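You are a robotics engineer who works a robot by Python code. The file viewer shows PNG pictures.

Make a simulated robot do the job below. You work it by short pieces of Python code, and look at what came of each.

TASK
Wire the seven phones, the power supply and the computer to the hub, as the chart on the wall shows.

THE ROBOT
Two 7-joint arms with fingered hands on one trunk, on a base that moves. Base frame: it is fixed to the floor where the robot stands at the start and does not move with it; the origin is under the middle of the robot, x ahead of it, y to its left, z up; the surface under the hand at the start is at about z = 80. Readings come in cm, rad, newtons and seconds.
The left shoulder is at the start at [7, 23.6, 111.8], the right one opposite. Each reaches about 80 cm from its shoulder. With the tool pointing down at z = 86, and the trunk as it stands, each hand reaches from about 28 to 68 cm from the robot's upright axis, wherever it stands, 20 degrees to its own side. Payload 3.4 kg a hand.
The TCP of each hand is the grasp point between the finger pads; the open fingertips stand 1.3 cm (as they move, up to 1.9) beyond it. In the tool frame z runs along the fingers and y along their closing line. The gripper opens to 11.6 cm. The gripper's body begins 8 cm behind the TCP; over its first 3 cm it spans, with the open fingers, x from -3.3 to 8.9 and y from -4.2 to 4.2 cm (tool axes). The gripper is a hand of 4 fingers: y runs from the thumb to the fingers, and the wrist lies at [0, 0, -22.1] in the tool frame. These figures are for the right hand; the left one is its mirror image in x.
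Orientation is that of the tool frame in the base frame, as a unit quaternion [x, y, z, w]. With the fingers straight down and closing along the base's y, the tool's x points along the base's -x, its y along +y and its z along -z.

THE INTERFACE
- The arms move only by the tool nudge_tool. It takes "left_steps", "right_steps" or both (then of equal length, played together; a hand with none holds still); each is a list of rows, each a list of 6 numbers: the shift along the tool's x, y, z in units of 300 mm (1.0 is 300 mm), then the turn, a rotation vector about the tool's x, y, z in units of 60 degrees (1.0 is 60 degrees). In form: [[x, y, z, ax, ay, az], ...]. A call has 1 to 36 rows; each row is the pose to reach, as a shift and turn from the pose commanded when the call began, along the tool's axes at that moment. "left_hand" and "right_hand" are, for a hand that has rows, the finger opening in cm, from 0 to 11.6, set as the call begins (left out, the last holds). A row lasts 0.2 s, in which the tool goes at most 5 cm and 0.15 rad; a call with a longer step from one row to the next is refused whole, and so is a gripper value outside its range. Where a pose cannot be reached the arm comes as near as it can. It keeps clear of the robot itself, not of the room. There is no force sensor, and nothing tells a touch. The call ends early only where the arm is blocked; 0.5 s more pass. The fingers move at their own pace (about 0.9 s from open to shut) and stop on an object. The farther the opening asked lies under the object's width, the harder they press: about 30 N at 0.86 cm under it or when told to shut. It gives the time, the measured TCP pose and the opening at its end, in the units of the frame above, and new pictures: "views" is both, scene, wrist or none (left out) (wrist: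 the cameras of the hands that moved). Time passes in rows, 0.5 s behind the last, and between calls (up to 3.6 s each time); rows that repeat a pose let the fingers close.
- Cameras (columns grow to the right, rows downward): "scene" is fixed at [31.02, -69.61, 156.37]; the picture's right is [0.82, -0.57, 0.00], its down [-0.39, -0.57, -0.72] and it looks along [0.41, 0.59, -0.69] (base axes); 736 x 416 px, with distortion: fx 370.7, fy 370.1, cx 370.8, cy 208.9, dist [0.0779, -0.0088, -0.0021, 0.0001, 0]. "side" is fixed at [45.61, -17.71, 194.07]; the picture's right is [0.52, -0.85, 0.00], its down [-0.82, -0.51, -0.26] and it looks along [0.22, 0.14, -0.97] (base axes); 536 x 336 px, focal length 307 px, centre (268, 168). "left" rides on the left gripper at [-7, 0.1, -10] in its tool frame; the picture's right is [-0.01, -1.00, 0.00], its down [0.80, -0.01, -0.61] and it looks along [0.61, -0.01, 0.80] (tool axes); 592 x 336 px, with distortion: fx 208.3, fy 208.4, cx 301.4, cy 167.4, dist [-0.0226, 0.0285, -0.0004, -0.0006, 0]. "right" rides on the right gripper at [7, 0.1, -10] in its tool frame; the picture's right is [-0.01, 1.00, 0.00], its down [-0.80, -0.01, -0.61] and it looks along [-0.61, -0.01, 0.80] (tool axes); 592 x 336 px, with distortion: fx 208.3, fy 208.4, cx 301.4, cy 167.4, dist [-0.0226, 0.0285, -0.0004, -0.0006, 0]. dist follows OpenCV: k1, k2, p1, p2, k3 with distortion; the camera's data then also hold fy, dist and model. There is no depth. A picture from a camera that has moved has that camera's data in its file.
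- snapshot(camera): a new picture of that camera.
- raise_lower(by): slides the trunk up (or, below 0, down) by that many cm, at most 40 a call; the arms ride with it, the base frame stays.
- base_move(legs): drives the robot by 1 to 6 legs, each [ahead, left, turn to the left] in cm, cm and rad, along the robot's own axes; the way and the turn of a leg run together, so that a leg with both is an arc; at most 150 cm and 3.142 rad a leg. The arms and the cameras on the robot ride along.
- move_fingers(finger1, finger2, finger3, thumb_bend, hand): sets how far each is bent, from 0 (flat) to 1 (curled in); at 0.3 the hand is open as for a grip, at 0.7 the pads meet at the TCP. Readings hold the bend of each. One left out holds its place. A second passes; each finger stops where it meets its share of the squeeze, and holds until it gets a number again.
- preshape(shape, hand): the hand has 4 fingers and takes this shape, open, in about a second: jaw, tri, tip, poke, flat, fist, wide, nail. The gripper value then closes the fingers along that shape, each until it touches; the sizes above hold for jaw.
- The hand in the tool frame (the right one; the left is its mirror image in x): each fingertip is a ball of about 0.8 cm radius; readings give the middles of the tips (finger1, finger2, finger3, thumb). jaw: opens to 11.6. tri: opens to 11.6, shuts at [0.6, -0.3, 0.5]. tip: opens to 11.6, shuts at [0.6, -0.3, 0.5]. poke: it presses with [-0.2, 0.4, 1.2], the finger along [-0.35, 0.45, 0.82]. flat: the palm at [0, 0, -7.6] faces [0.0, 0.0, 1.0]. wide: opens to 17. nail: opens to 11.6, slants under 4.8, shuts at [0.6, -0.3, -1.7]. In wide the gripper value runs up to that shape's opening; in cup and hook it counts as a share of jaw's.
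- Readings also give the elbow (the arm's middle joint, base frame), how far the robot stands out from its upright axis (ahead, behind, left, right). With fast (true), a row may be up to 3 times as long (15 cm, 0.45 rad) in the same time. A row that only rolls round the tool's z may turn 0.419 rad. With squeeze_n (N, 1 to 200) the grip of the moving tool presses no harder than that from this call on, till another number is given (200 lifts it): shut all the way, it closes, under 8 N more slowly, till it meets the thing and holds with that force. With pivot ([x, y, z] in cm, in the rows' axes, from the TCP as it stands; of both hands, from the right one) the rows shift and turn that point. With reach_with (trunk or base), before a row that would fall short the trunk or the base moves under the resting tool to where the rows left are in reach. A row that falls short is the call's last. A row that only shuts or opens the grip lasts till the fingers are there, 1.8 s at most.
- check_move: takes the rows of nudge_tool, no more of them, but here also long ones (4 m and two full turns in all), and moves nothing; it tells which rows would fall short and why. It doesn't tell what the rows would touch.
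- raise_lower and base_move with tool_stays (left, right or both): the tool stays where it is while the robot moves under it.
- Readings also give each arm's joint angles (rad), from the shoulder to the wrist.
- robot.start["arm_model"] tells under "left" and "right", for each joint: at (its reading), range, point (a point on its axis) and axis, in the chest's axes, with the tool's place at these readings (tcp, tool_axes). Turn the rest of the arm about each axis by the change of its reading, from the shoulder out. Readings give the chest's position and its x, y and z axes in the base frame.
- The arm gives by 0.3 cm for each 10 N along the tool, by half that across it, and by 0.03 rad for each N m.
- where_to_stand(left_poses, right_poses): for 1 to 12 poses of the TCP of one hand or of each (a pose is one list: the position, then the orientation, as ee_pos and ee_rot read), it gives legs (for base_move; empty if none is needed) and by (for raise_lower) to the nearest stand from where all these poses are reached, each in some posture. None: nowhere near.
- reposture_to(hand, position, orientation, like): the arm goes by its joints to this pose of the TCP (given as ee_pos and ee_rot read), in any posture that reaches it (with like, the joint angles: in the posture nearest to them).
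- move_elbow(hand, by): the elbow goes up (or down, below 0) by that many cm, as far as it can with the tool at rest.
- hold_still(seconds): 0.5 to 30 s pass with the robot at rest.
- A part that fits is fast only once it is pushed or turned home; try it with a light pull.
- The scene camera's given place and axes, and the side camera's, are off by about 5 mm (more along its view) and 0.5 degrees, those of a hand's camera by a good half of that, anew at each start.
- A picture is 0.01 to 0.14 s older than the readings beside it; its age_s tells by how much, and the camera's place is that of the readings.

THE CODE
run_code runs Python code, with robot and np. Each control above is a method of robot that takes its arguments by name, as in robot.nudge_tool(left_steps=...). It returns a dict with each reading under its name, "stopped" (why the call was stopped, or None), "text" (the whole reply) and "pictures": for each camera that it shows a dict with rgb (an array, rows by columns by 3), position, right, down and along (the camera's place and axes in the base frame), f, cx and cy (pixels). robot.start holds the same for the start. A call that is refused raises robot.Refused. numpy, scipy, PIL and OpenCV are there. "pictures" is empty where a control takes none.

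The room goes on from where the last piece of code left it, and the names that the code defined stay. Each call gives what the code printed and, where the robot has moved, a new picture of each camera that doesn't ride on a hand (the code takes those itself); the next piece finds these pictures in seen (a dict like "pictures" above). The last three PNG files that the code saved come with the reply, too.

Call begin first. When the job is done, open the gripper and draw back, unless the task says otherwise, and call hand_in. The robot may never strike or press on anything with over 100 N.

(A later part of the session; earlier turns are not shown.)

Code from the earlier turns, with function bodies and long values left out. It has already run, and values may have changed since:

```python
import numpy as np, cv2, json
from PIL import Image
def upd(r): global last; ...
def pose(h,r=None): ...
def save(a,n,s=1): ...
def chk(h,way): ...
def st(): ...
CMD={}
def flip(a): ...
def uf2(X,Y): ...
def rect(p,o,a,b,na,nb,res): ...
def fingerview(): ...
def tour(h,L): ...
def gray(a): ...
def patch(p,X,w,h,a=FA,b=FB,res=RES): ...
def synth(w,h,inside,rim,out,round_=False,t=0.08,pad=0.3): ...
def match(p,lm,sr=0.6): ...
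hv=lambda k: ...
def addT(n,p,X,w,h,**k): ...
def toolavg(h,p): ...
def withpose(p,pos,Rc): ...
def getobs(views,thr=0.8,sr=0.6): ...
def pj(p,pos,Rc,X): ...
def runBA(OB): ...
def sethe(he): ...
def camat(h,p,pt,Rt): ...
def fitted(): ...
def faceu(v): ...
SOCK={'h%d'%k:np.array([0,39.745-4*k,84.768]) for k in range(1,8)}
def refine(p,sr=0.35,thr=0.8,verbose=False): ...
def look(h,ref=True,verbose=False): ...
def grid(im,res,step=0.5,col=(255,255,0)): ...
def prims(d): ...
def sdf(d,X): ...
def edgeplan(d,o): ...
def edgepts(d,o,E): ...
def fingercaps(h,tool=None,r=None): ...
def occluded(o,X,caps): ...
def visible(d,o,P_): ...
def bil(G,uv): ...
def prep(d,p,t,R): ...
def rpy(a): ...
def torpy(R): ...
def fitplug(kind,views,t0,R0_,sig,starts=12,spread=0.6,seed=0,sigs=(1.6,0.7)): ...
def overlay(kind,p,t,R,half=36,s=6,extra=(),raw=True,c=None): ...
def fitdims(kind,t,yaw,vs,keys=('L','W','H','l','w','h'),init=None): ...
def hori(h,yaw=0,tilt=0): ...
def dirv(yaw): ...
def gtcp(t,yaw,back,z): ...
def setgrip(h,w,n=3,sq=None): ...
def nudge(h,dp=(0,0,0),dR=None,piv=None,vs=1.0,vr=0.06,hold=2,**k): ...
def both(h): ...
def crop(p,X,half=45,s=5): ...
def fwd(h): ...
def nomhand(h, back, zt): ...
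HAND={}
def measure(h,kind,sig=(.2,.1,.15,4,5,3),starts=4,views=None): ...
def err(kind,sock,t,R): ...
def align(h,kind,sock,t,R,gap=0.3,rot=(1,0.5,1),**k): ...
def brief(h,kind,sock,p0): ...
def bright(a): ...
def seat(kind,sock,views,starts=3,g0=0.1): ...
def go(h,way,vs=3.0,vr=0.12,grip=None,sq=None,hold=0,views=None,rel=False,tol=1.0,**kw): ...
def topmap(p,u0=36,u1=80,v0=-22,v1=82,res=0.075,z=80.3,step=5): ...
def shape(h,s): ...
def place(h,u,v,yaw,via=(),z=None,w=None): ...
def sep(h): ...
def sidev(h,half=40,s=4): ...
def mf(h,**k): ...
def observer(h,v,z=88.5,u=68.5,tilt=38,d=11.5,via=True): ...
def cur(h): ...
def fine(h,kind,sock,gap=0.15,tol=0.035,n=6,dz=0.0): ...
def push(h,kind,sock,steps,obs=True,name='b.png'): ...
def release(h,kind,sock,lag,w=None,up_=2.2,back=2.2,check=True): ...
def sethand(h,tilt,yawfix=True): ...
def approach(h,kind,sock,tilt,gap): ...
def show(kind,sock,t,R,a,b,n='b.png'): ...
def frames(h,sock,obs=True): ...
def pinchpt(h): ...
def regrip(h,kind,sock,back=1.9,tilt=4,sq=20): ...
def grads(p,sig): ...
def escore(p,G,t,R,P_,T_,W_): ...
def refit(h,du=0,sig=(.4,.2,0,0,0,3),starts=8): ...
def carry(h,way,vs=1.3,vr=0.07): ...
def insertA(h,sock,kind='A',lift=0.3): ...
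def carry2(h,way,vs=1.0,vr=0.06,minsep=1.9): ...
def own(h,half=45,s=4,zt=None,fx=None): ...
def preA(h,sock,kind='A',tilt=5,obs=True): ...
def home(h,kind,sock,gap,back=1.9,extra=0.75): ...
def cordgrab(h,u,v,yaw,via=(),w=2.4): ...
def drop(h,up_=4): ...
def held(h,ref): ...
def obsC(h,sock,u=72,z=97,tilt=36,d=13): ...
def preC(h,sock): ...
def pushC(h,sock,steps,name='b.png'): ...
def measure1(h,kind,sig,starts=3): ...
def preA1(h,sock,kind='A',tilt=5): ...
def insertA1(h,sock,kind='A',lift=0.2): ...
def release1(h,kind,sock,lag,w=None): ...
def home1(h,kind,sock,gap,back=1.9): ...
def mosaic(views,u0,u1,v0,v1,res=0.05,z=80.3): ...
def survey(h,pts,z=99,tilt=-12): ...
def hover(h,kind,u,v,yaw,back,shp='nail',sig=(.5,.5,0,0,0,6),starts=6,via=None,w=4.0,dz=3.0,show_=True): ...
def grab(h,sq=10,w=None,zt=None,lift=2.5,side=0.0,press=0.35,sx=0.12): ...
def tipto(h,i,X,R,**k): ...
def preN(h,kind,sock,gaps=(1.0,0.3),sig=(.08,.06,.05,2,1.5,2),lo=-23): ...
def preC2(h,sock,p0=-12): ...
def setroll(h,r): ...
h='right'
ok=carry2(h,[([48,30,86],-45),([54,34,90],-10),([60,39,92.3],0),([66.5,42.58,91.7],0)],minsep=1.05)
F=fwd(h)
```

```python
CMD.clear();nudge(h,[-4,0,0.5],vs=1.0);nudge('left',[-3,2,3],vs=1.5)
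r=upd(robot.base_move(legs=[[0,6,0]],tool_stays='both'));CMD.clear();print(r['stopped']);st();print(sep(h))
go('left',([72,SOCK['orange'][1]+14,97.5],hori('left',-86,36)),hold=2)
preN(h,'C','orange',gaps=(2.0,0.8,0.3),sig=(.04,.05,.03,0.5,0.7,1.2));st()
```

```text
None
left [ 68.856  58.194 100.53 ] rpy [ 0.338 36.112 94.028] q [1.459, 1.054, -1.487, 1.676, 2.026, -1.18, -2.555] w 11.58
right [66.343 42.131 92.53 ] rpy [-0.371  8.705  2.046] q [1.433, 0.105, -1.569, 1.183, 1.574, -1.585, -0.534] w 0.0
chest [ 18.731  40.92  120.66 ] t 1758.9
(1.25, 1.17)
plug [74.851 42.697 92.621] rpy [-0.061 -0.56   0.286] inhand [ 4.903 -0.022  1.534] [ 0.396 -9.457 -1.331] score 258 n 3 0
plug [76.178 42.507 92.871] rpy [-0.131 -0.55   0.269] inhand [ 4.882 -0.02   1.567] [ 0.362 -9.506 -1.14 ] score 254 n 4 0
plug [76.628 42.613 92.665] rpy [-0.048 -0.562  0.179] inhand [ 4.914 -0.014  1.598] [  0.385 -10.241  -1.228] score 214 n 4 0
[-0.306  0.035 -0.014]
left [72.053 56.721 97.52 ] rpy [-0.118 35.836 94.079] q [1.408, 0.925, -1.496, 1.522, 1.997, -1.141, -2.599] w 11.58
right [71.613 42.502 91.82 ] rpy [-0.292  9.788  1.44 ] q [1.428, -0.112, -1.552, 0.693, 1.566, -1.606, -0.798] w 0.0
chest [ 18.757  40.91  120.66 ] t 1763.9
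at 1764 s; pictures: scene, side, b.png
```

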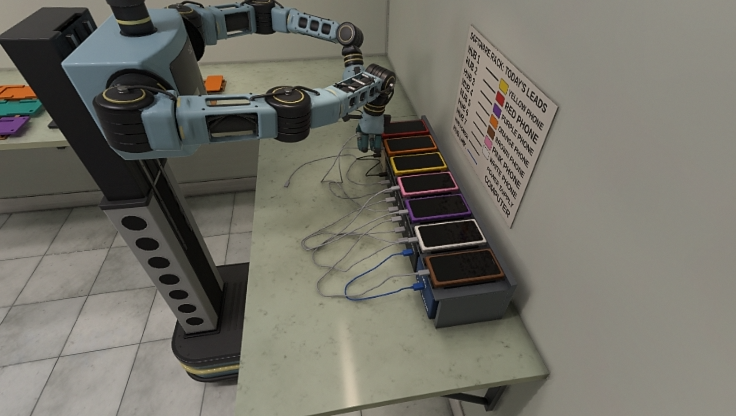

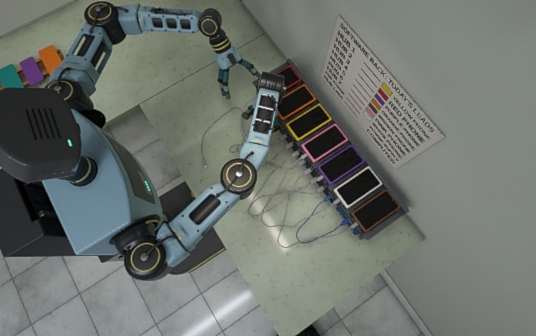

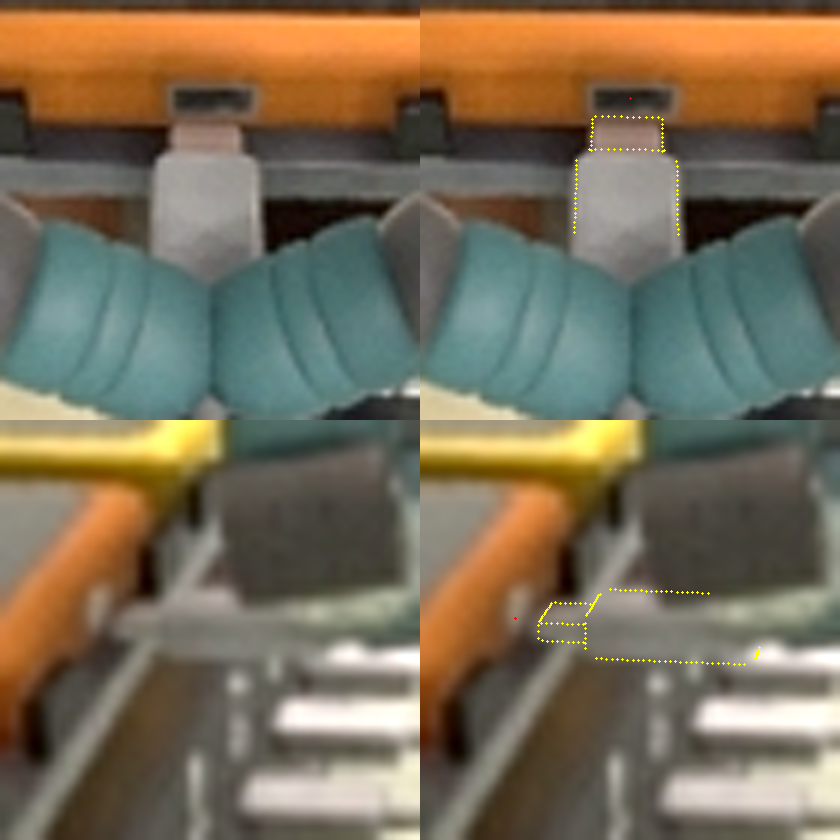

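```python
print(chk(h,[(pose(h)[0]+[2.2,0,0],pose(h)[1])])[:120])
pushC(h,'orange',[[0.12,-0.06,0.12],0.2])
```

```text
right hand would fall short: row 1 (row 1: the arm is stretched; short by 0.5 cm and 0.0 rad; the last pose is in reach 
gap(no slip) 0.96 lag 0.03 [-0.173 -0.029] 2
gap(no slip) 0.83 lag 0.10 [-0.053  0.127] 3
at 1766 s; pictures: scene, side, b.png
```

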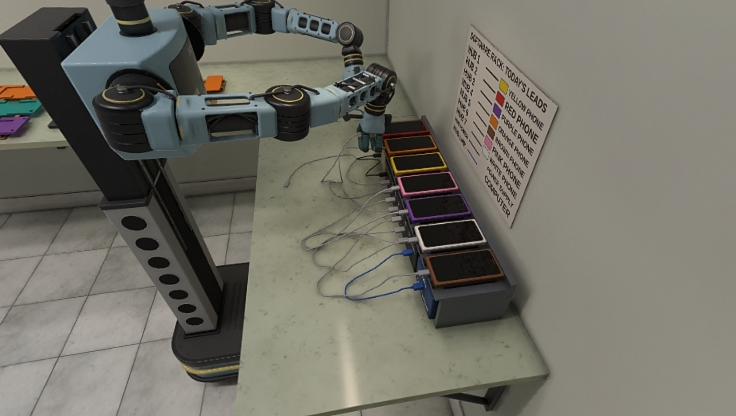

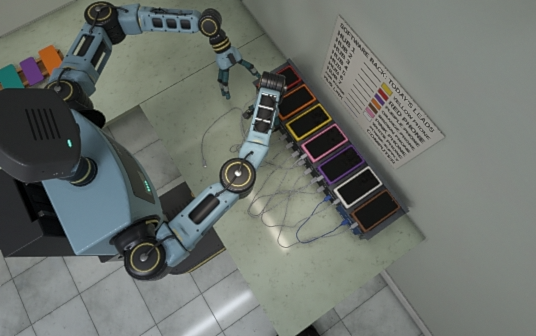

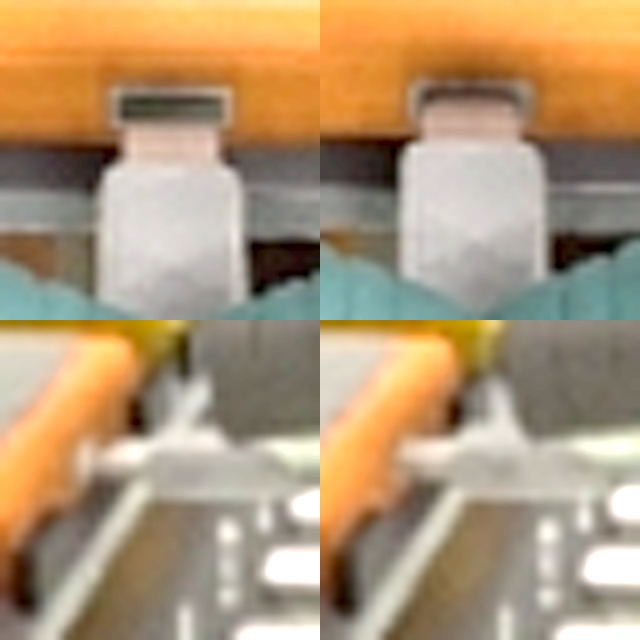

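```python
good=look(h)['tool']
nudge(h,[-2,0,0],vs=0.6)
r=upd(robot.base_move(legs=[[0,4,0]],tool_stays='both'));CMD.clear();print(r['stopped']);st();print(sep(h))
for d in(0.9,0.35,0.2):
    a=look(h);nudge(h,good[0]-[d,0,0]-a['tool'][0],good[1]@a['tool'][1].T,vs=0.4)
print(chk(h,[(pose(h)[0]+[2.2,0,0],pose(h)[1])])[:120])
pushC(h,'orange',[0.05,0.13])
```

```text
None
left [72.079 56.689 97.51 ] rpy [-0.118 35.836 94.079] q [1.401, 0.845, -1.499, 1.536, 1.948, -1.098, -2.508] w 11.58
right [69.742 42.277 91.96 ] rpy [-0.302  9.786  1.326] q [1.414, 0.126, -1.55, 1.035, 1.567, -1.604, -0.691] w 0.0
chest [ 18.595  44.887 120.93 ] t 1769.0
(1.25, 1.17)
every row is in reach
right fingertips at the last pose, as now bent (base frame): [[83.7, 8.4, 94.1], [87.1, 6.8, 93.5]
gap(no slip) 0.91 lag -0.05 [0.043 0.182] 3
gap(no slip) 0.86 lag 0.03 [-0.059  0.128] 2
at 1773 s; pictures: scene, side, b.png
```

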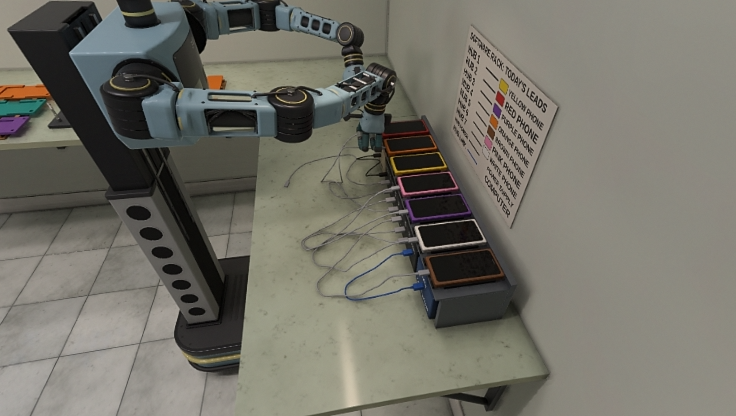

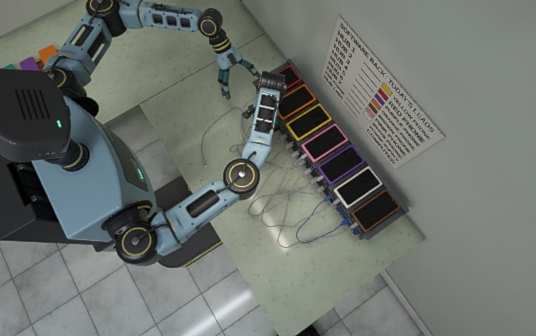

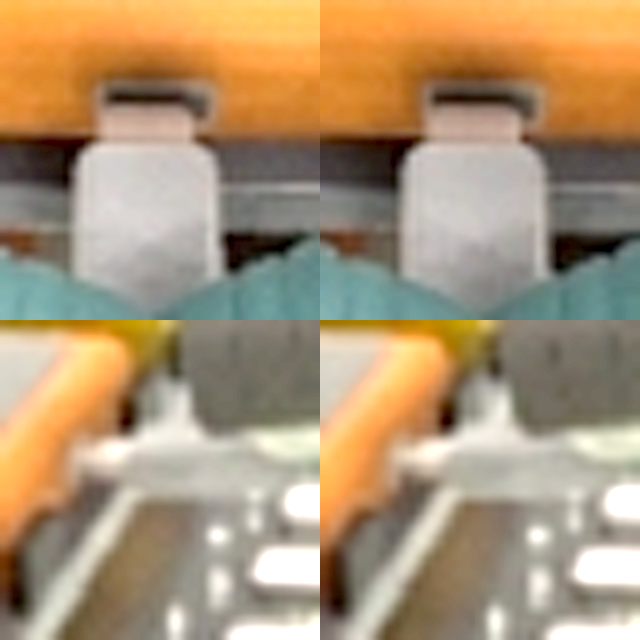

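```python
pushC(h,'orange',[[0.1,-0.08,-0.02],0.2,0.3,0.3,0.3])
```

```text
gap(no slip) 0.76 lag 0.01 [-0.133  0.041] 3
gap(no slip) 0.65 lag 0.10 [-0.066  0.199] 3
gap(no slip) 0.43 lag 0.18 [-0.103  0.129] 2
gap(no slip) 0.27 lag 0.32 [-0.071  0.123] 3
gap(no slip) -0.13 lag 0.22 [-0.107  0.109] 3
at 1777 s; pictures: scene, side, b.png
```

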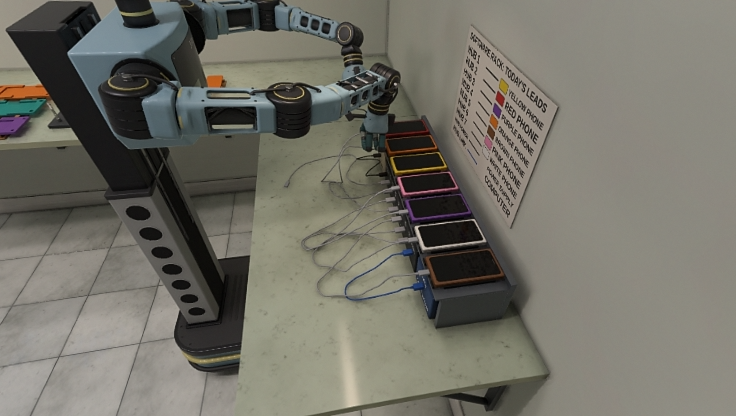

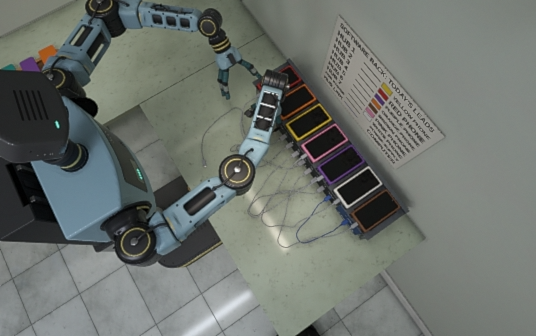

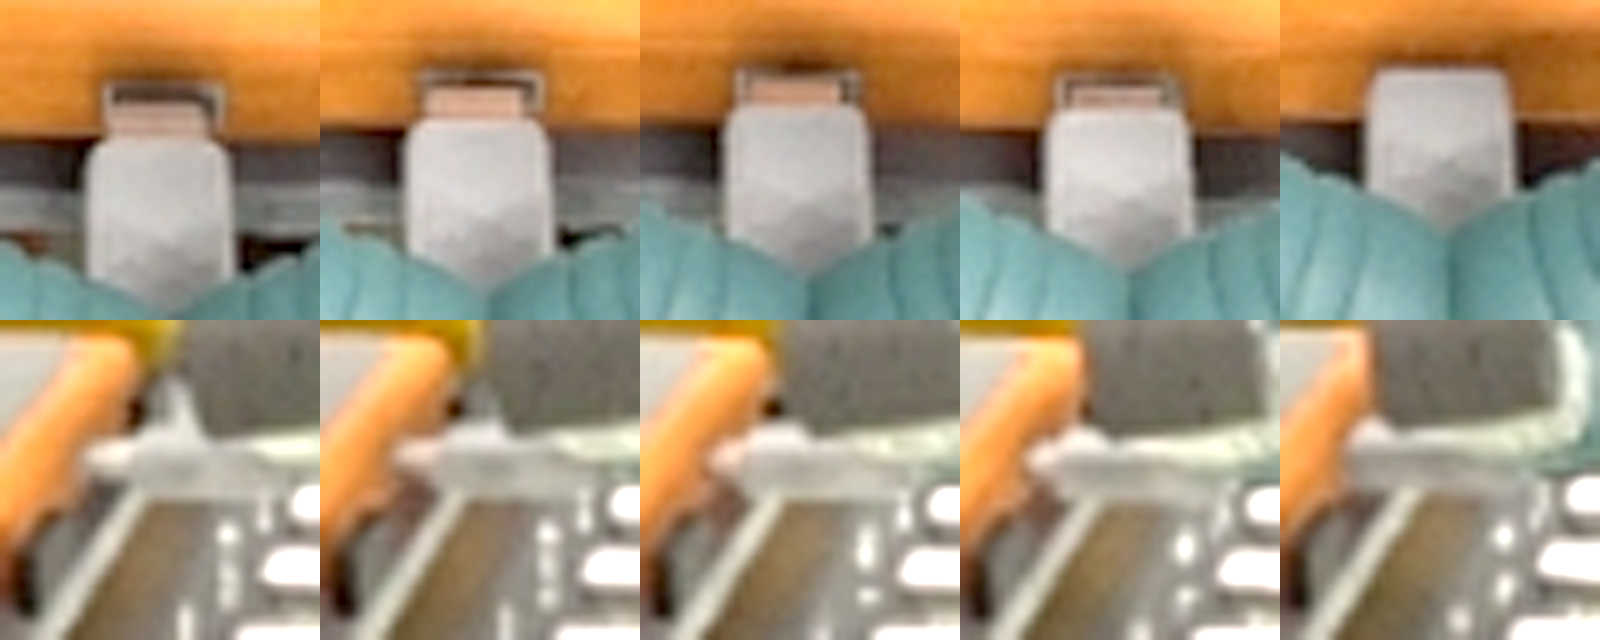

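```python
nudge(h,[0.3,0,0],vs=0.15,tol=2)
release(h,'C','orange',0.52,w=2.2,back=1.0)
```

```text
orange gap -0.02 [-0.013 -0.004] [-0.087 -1.938  0.608] 273
at 1783 s; pictures: scene, side, b.png
```

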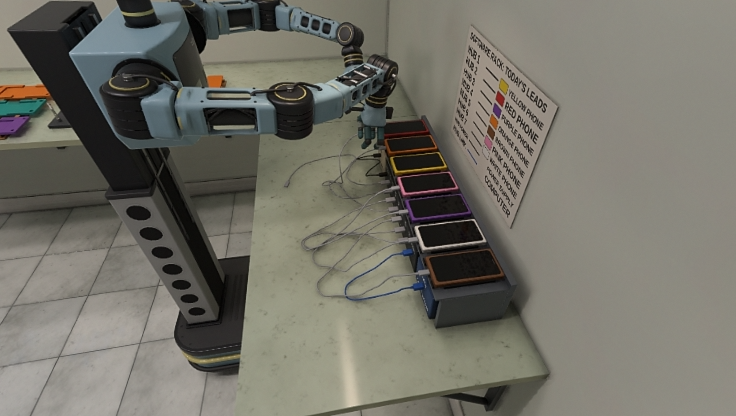

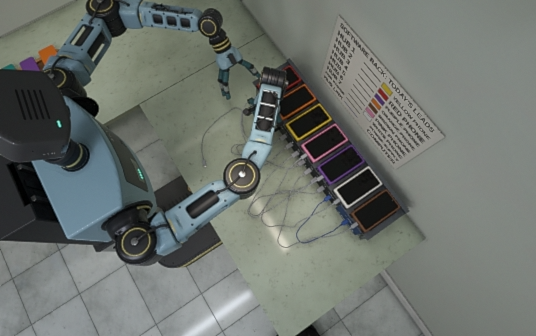

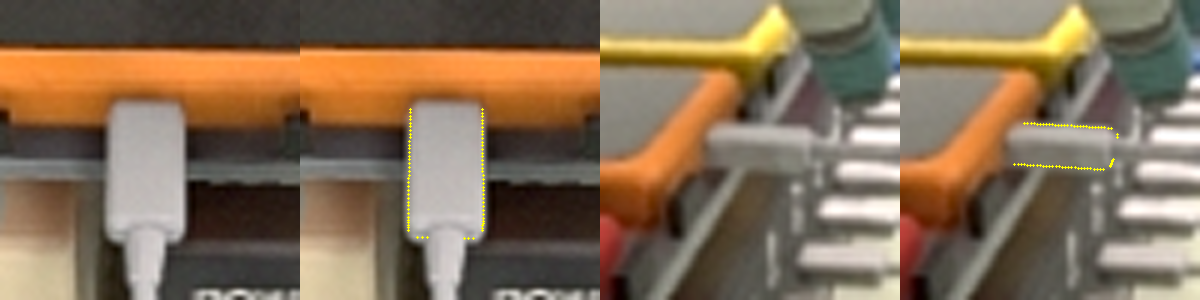

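```python
go('left',[([66,66,104],hori('left',-70,25)),([58,78,105],hori('left',-20,5))])
go(h,[([67,42.5,101],hori(h,0,-8))],vs=2)
way=[([52,44,98],hori(h,-55)),([47.5,48,89],hori(h,-106))]
tx=chk(h,way+[([47.3,48.8,79.2],hori(h,-106))]);print(tx[:200])
hover(h,'C',45.95,44.1,-106,2.95,w=3.4,via=way)
```

```text
every row is in reach
right fingertips at the last pose, as now bent (base frame): [[67.0, 23.9, 80.6], [64.5, 21.0, 80.6], [60.3, 24.6, 80.6], [62.8, 27.6, 80.6]]
found [45.893 44.094 80.295] -107.7 scores [83, 83, 97, 71, 68] n 0
at 1793 s; pictures: scene, side, a.png
```

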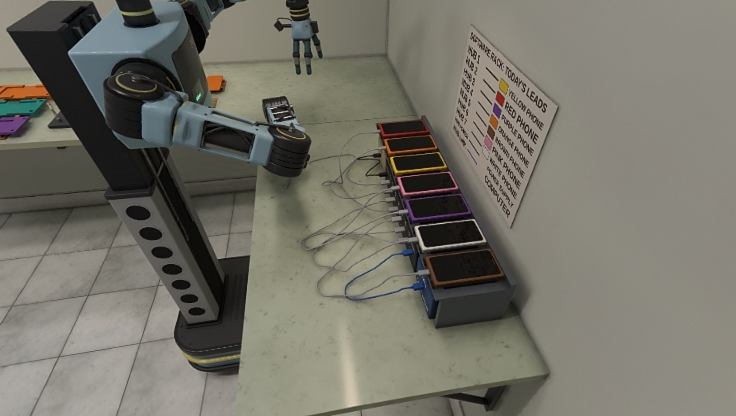

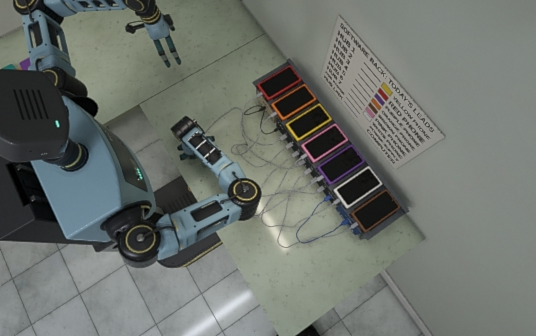

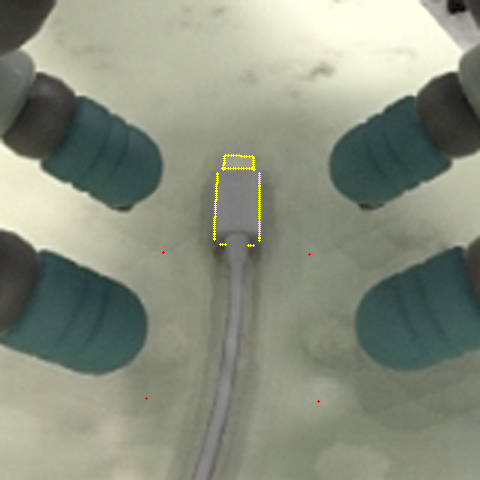

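```python
grab(h,sq=10,lift=2.5,w=2.1,press=0.5)
```

```text
refit [-0.048  0.08   0.   ] -0.1
down [ 0.029  0.029 -0.035]
sep (1.37, 1.2) (1.26, 1.3)
at 1799 s; pictures: scene, side, a.png
```

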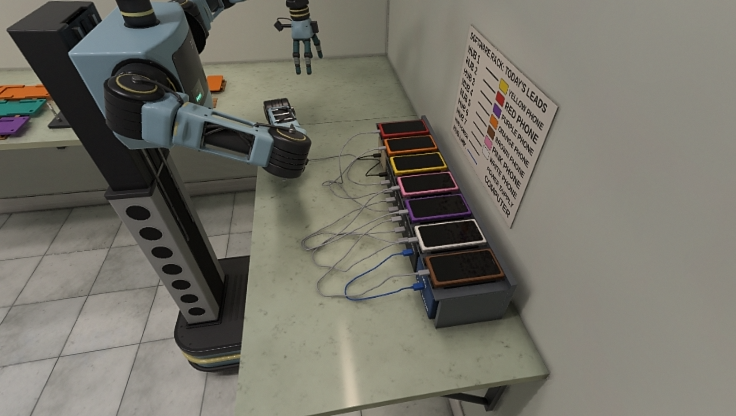

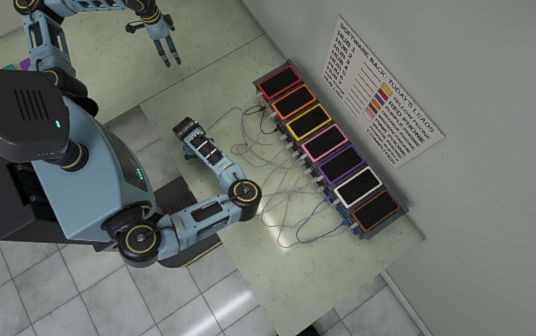

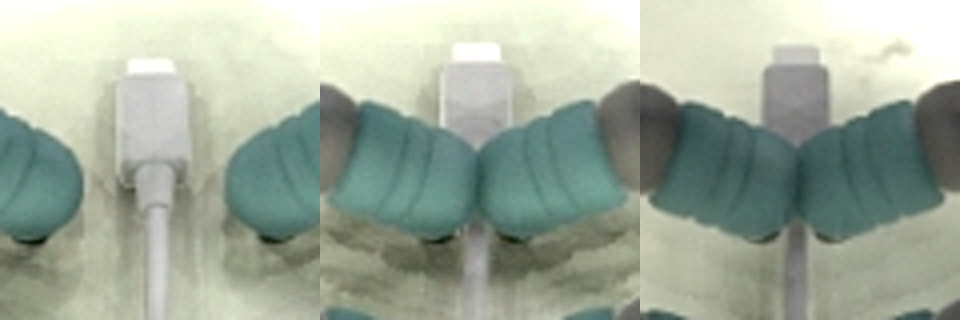

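```python
ok=carry2(h,[([48,41,85],-85),([51,34,88.5],-50),([56,33,91.5],-15),([61,33,92.3],0),([66.5,33.17,91.7],0)],minsep=1.05)
if ok:
    i=np.array(Image.open('a.png'));save(i,'b.png')
    go('left',([63,66,105],hori('left',-55,20)),vs=3,vr=0.14,grip=11.6)
    obsC(h,'yellow',z=97.5,d=14)
    preC2(h,'yellow',p0=-8)
```

```text
[48, 41, 85] (1.26, 1.3)
[51, 34, 88.5] (1.26, 1.3)
[56, 33, 91.5] (1.26, 1.3)
[61, 33, 92.3] (1.26, 1.3)
[66.5, 33.17, 91.7] (1.26, 1.3)
plug [71.241 33.041 93.22 ] rpy [-0.448 -9.936 -0.607] inhand [ 4.913 -0.02   1.42 ] [-0.837 -9.871 -0.811] score 288 n 3 0
plug [75.036 33.185 92.691] rpy [-3.245  0.334 -0.348] inhand [ 4.913 -0.039  1.414] [-3.471 -9.357 -1.142] score 306 n 8 0
at 1817 s; pictures: scene, side, b.png, a.png
```

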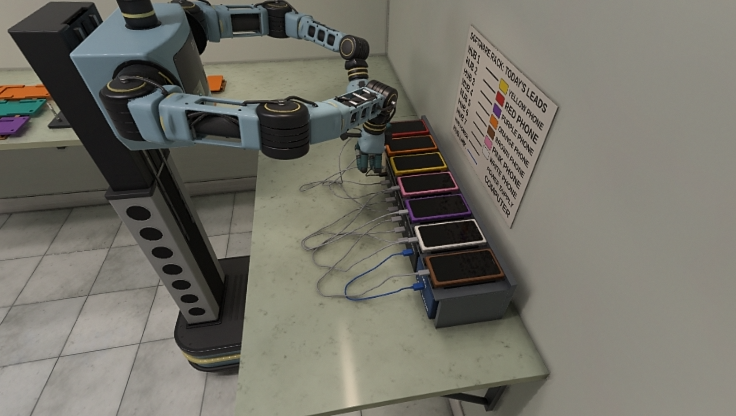

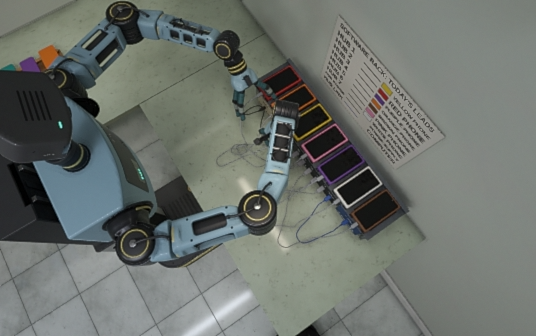

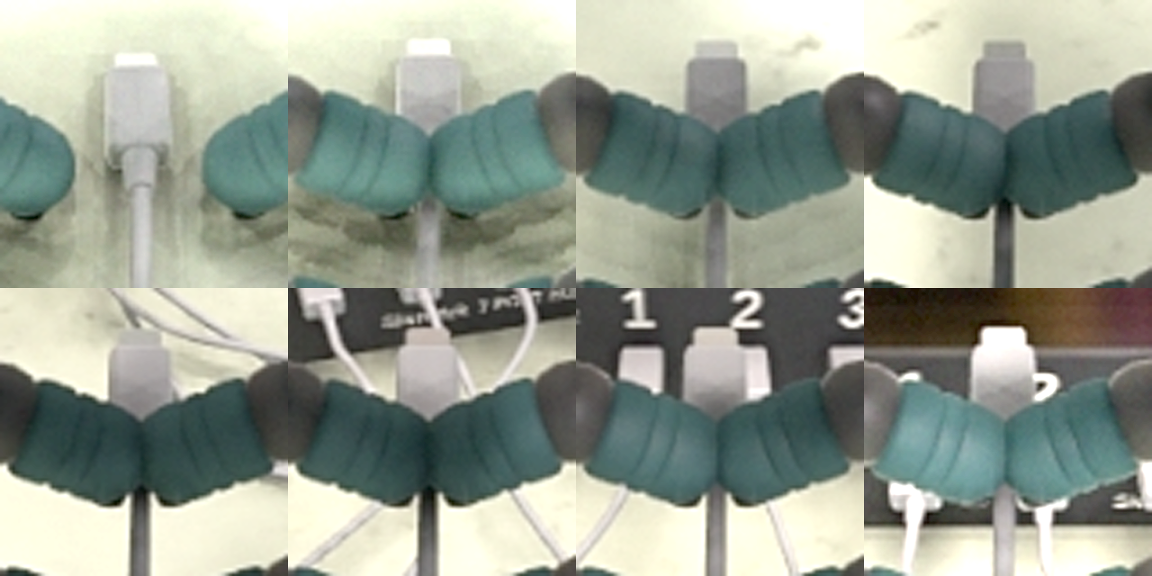

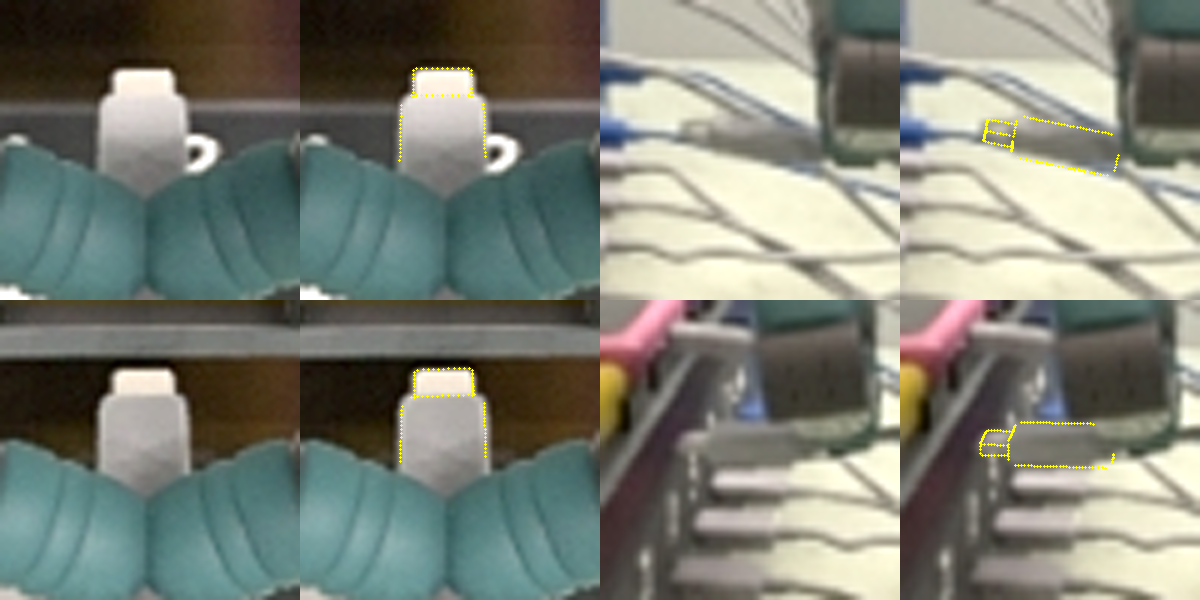

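```python
setroll(h,-0.5)
preN(h,'C','yellow',gaps=(0.8,0.3),sig=(.04,.05,.03,0.5,0.7,1.2))
```

```text
plug [76.11  33.224 92.724] rpy [-0.541 -0.268  0.455] inhand [ 4.91  -0.034  1.416] [-0.645 -9.569 -1.021] score 272 n 7 0
plug [76.679 33.146 92.665] rpy [-0.51  -0.177  0.087] inhand [ 4.939 -0.038  1.462] [ -0.727 -10.152  -0.949] score 241 n 8 0
[-0.294 -0.021 -0.018]
at 1819 s; pictures: scene, side, b.png
```

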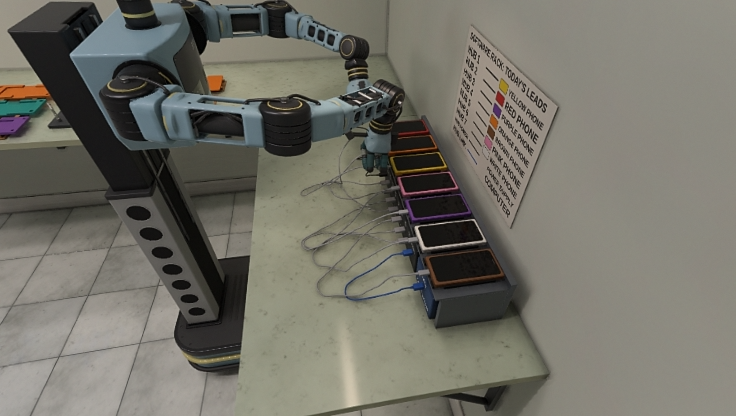

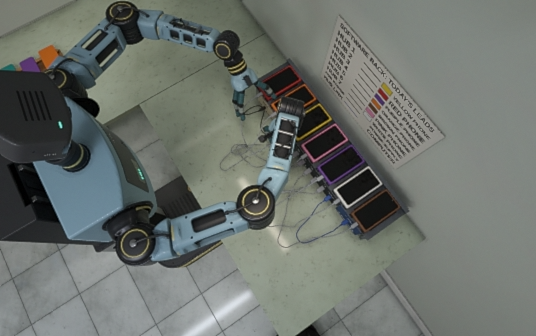

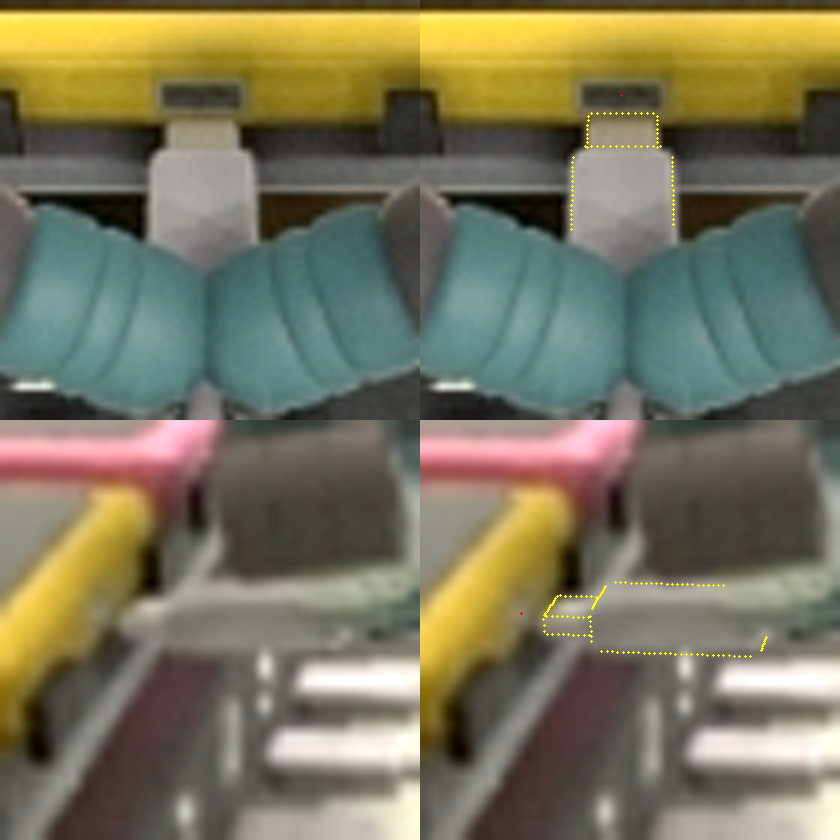

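```python
pushC(h,'yellow',[[0.14,0.0,0.06],0.2])
```

```text
gap(no slip) 0.87 lag -0.02 [-0.013  0.106] 8
gap(no slip) 0.73 lag 0.03 [-0.     0.073] 8
at 1821 s; pictures: scene, side, b.png
```

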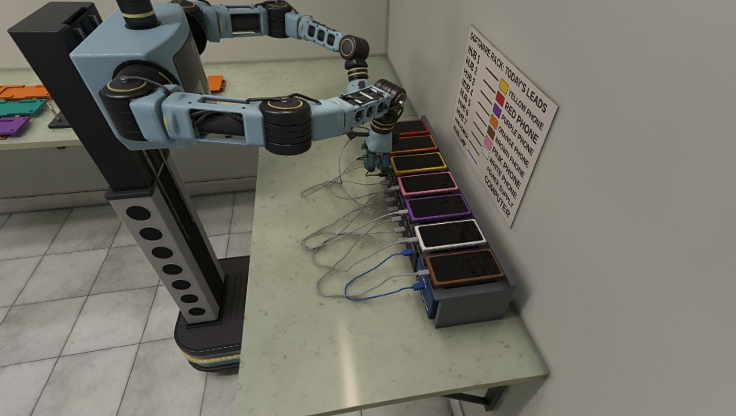

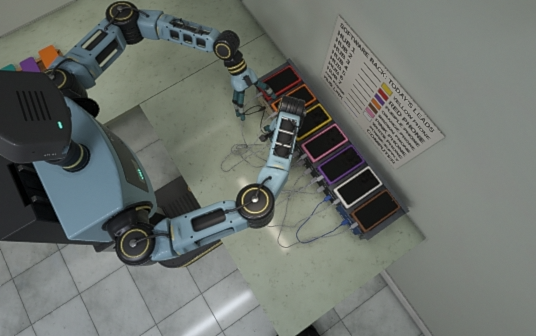

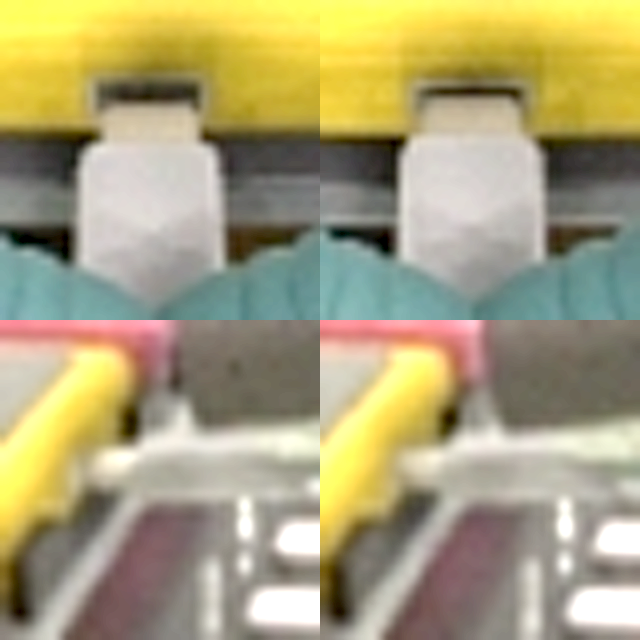

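```python
pushC(h,'yellow',[0.25,0.3,0.3,0.3])
```

```text
gap(no slip) 0.54 lag 0.05 [0.01  0.037] 7
gap(no slip) 0.35 lag 0.17 [ 0.008 -0.012] 5
gap(no slip) 0.16 lag 0.28 [ 0.012 -0.002] 5
gap(no slip) -0.09 lag 0.32 [0.004 0.058] 8
at 1827 s; pictures: scene, side, b.png
```

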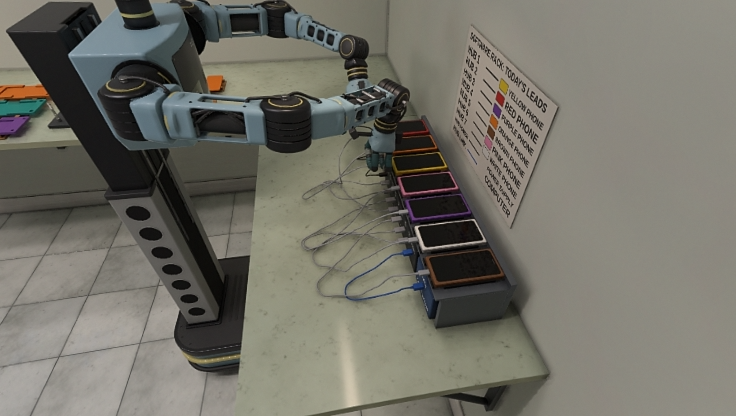

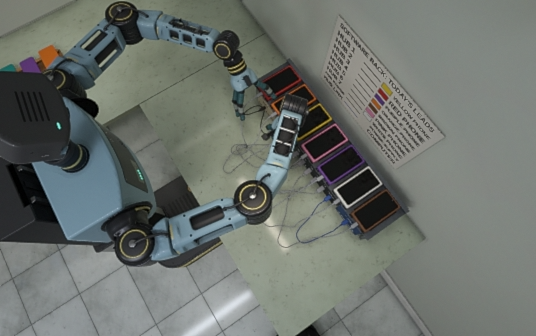

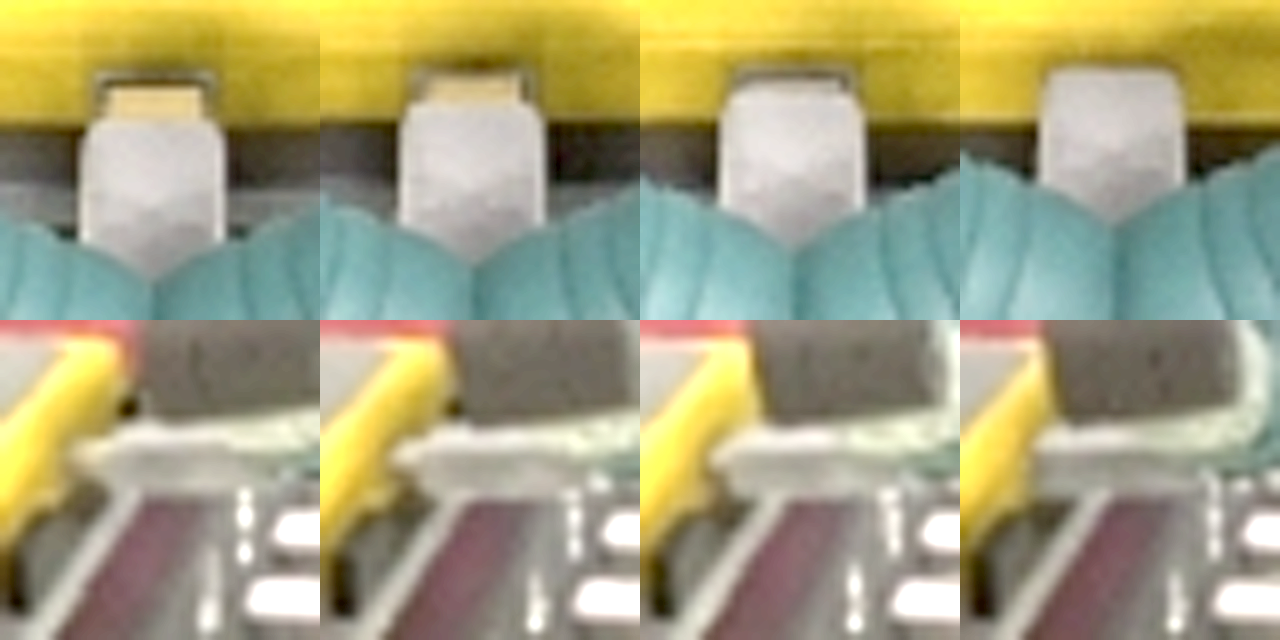

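```python
nudge(h,[0.28,0,0],vs=0.15,tol=2)
release(h,'C','yellow',0.55,w=2.2,back=1.0)
```

```text
yellow gap -0.04 [-0.003  0.04 ] [-0.046 -1.077  0.039] 220
at 1832 s; pictures: scene, side, b.png
```

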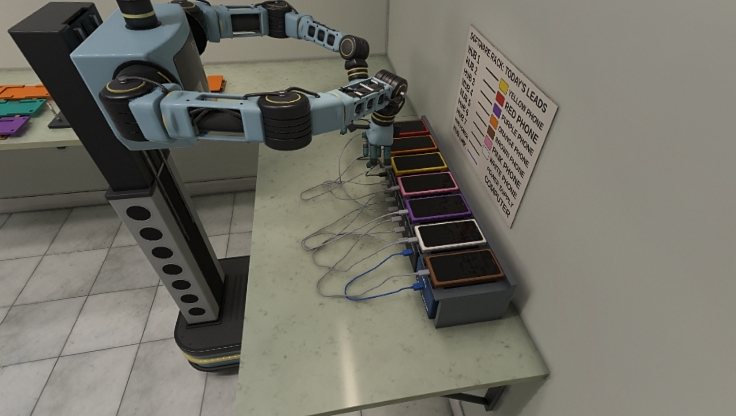

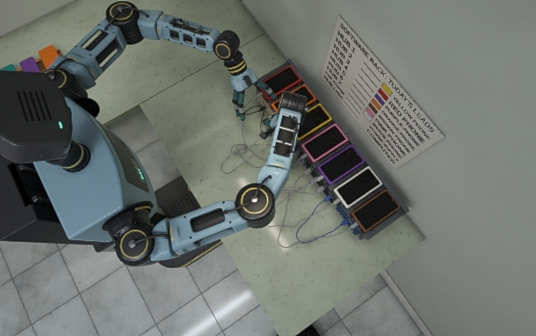

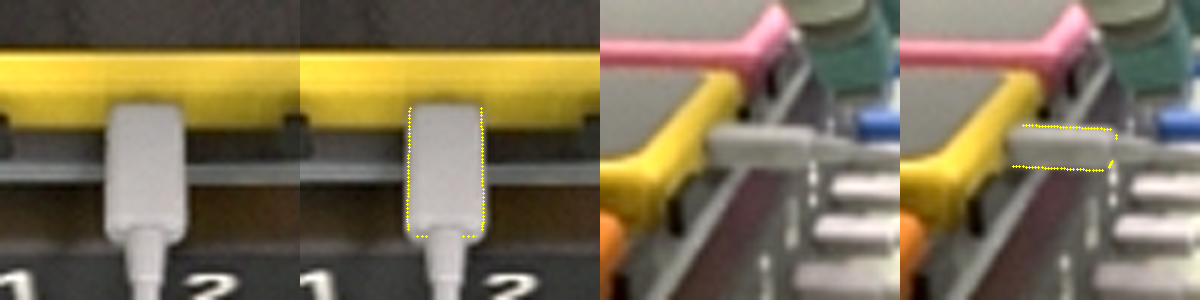

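```python
go(h,[([68,33,102],hori(h,0,-5)),([56,8,104],hori(h,0,5))],vs=2.5);shape(h,'jaw')
TV=[]
L='left';pts=[60,50,41,33]
way=[([76.2,v-2,97],hori(L,-90,0)) for v in pts]
print(chk(L,[([72,56,101],hori(L,-88,15))]+way)[:300])
go(L,[([72,56,101],hori(L,-88,15))])
for w in way:
    tx=chk(L,[w])
    if not tx.startswith('every'): print('skip',w[0]);break
    go(L,w,vs=2,hold=3);TV.append(look(L))
print([(np.round(p['position'],1),p['n']) for p in TV])
save(np.vstack([np.hstack([flip(p['rgb']) for p in TV[i:i+2]]+([TV[0]['rgb']*0] if len(TV[i:i+2])<2 else [])) for i in range(0,len(TV),2)]),'a.png',1.2)
```

```text
left hand would fall short: row 4, 5 (row 4: joint 2 at its end (1 is at the shoulder); short by 0.6 cm and 0.0 rad; no clear posture reaches the last pose from here; it does with the base 7.1 cm ahead and -7.1 to the left; it does with the tool turned by [-0.489, -0.175, 0.0] rad about the base axe
skip [76.2, 31, 97]
[(array([ 75.8,  65.2, 107.6]), 0), (array([ 75.7,  55. , 107.4]), 0), (array([ 75.8,  46.5, 107.5]), 2)]
at 1845 s; pictures: scene, side, a.png
```

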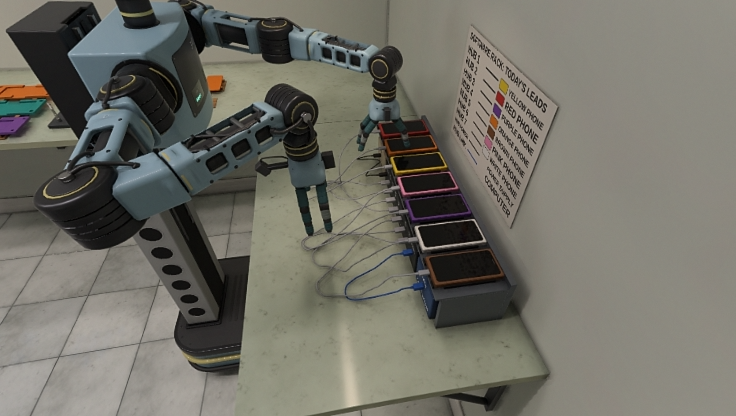

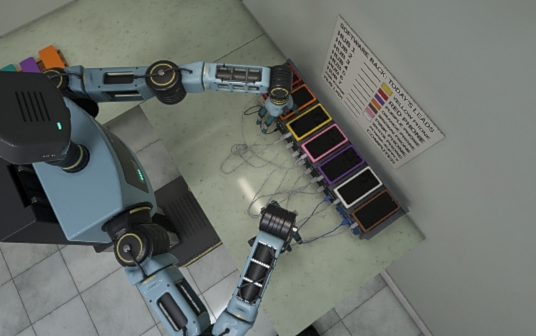

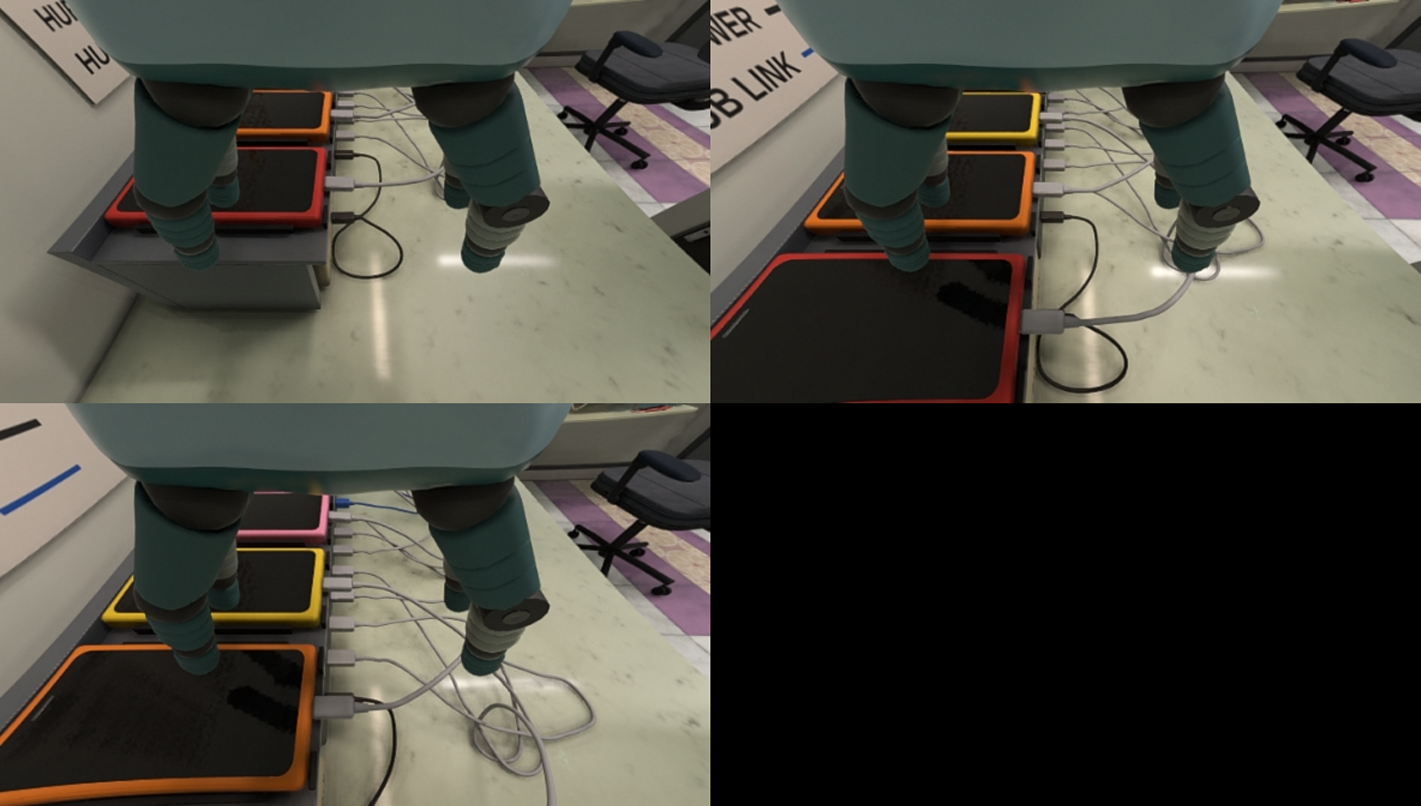

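```python
go(L,[([68,50,105],hori(L,-70,5))],vs=2)
r=upd(robot.base_move(legs=[[0,-25,0]]));CMD.clear();print(r['stopped']);st()
for v in(33,27,21,15):
    w=([75.7,v,97],hori(L,-90,0));way=[w] if v!=33 else [([72,33,103],hori(L,-90,0)),w]
    tx=chk(L,way)
    if not tx.startswith('every'): print('skip',v,tx[:150]);break
    go(L,way,vs=2,hold=3);TV.append(look(L))
go(L,[([70,24,104],hori(L,-80,0)),([56,52,105],hori(L,0,5))],vs=2.5)
Rr='right'
for v in(-8,-2,4,10):
    w=([75.7,v,97],hori(Rr,90,0));way=[w] if v!=-8 else [([68,-10,104],hori(Rr,60,0)),([73,-8,102],hori(Rr,90,0)),w]
    tx=chk(Rr,way)
    if not tx.startswith('every'): print('skip',v,tx[:150]);break
    go(Rr,way,vs=2,hold=3,grip=11.6);TV.append(look(Rr))
print([(np.round(p['position'],1),p['n']) for p in TV])
```

```text
None
left [ 67.562  24.537 105.23 ] rpy [ -0.231   4.859 109.653] q [1.686, 0.471, -1.534, 1.581, 1.677, -1.571, -1.672] w 11.58
right [ 55.705 -17.668 103.92 ] rpy [ 0.176 -5.011 -0.003] q [1.787, 1.597, -1.618, 2.185, 1.614, -1.634, -0.99] w 11.61
chest [ 18.494  19.242 121.35 ] t 1849.5
[(array([ 75.8,  65.2, 107.6]), 0), (array([ 75.7,  55. , 107.4]), 0), (array([ 75.8,  46.5, 107.5]), 2), (array([ 75.2,  40.1, 107.2]), 3), (array([ 75.5,  34.1, 107.6]), 5), (array([ 75.4,  28. , 107.6]), 2), (array([ 75.2,  21.9, 107.5]), 0), (array([ 75.5, -15.3, 107.4]), 3), (array([ 75.4,  -9.1, 107.6]), 0), (array([ 75.5,  -3.2, 107.5]), 0), (array([ 75.4,   2.8, 107.6]), 4)]
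at 1870 s; pictures: scene, side
```

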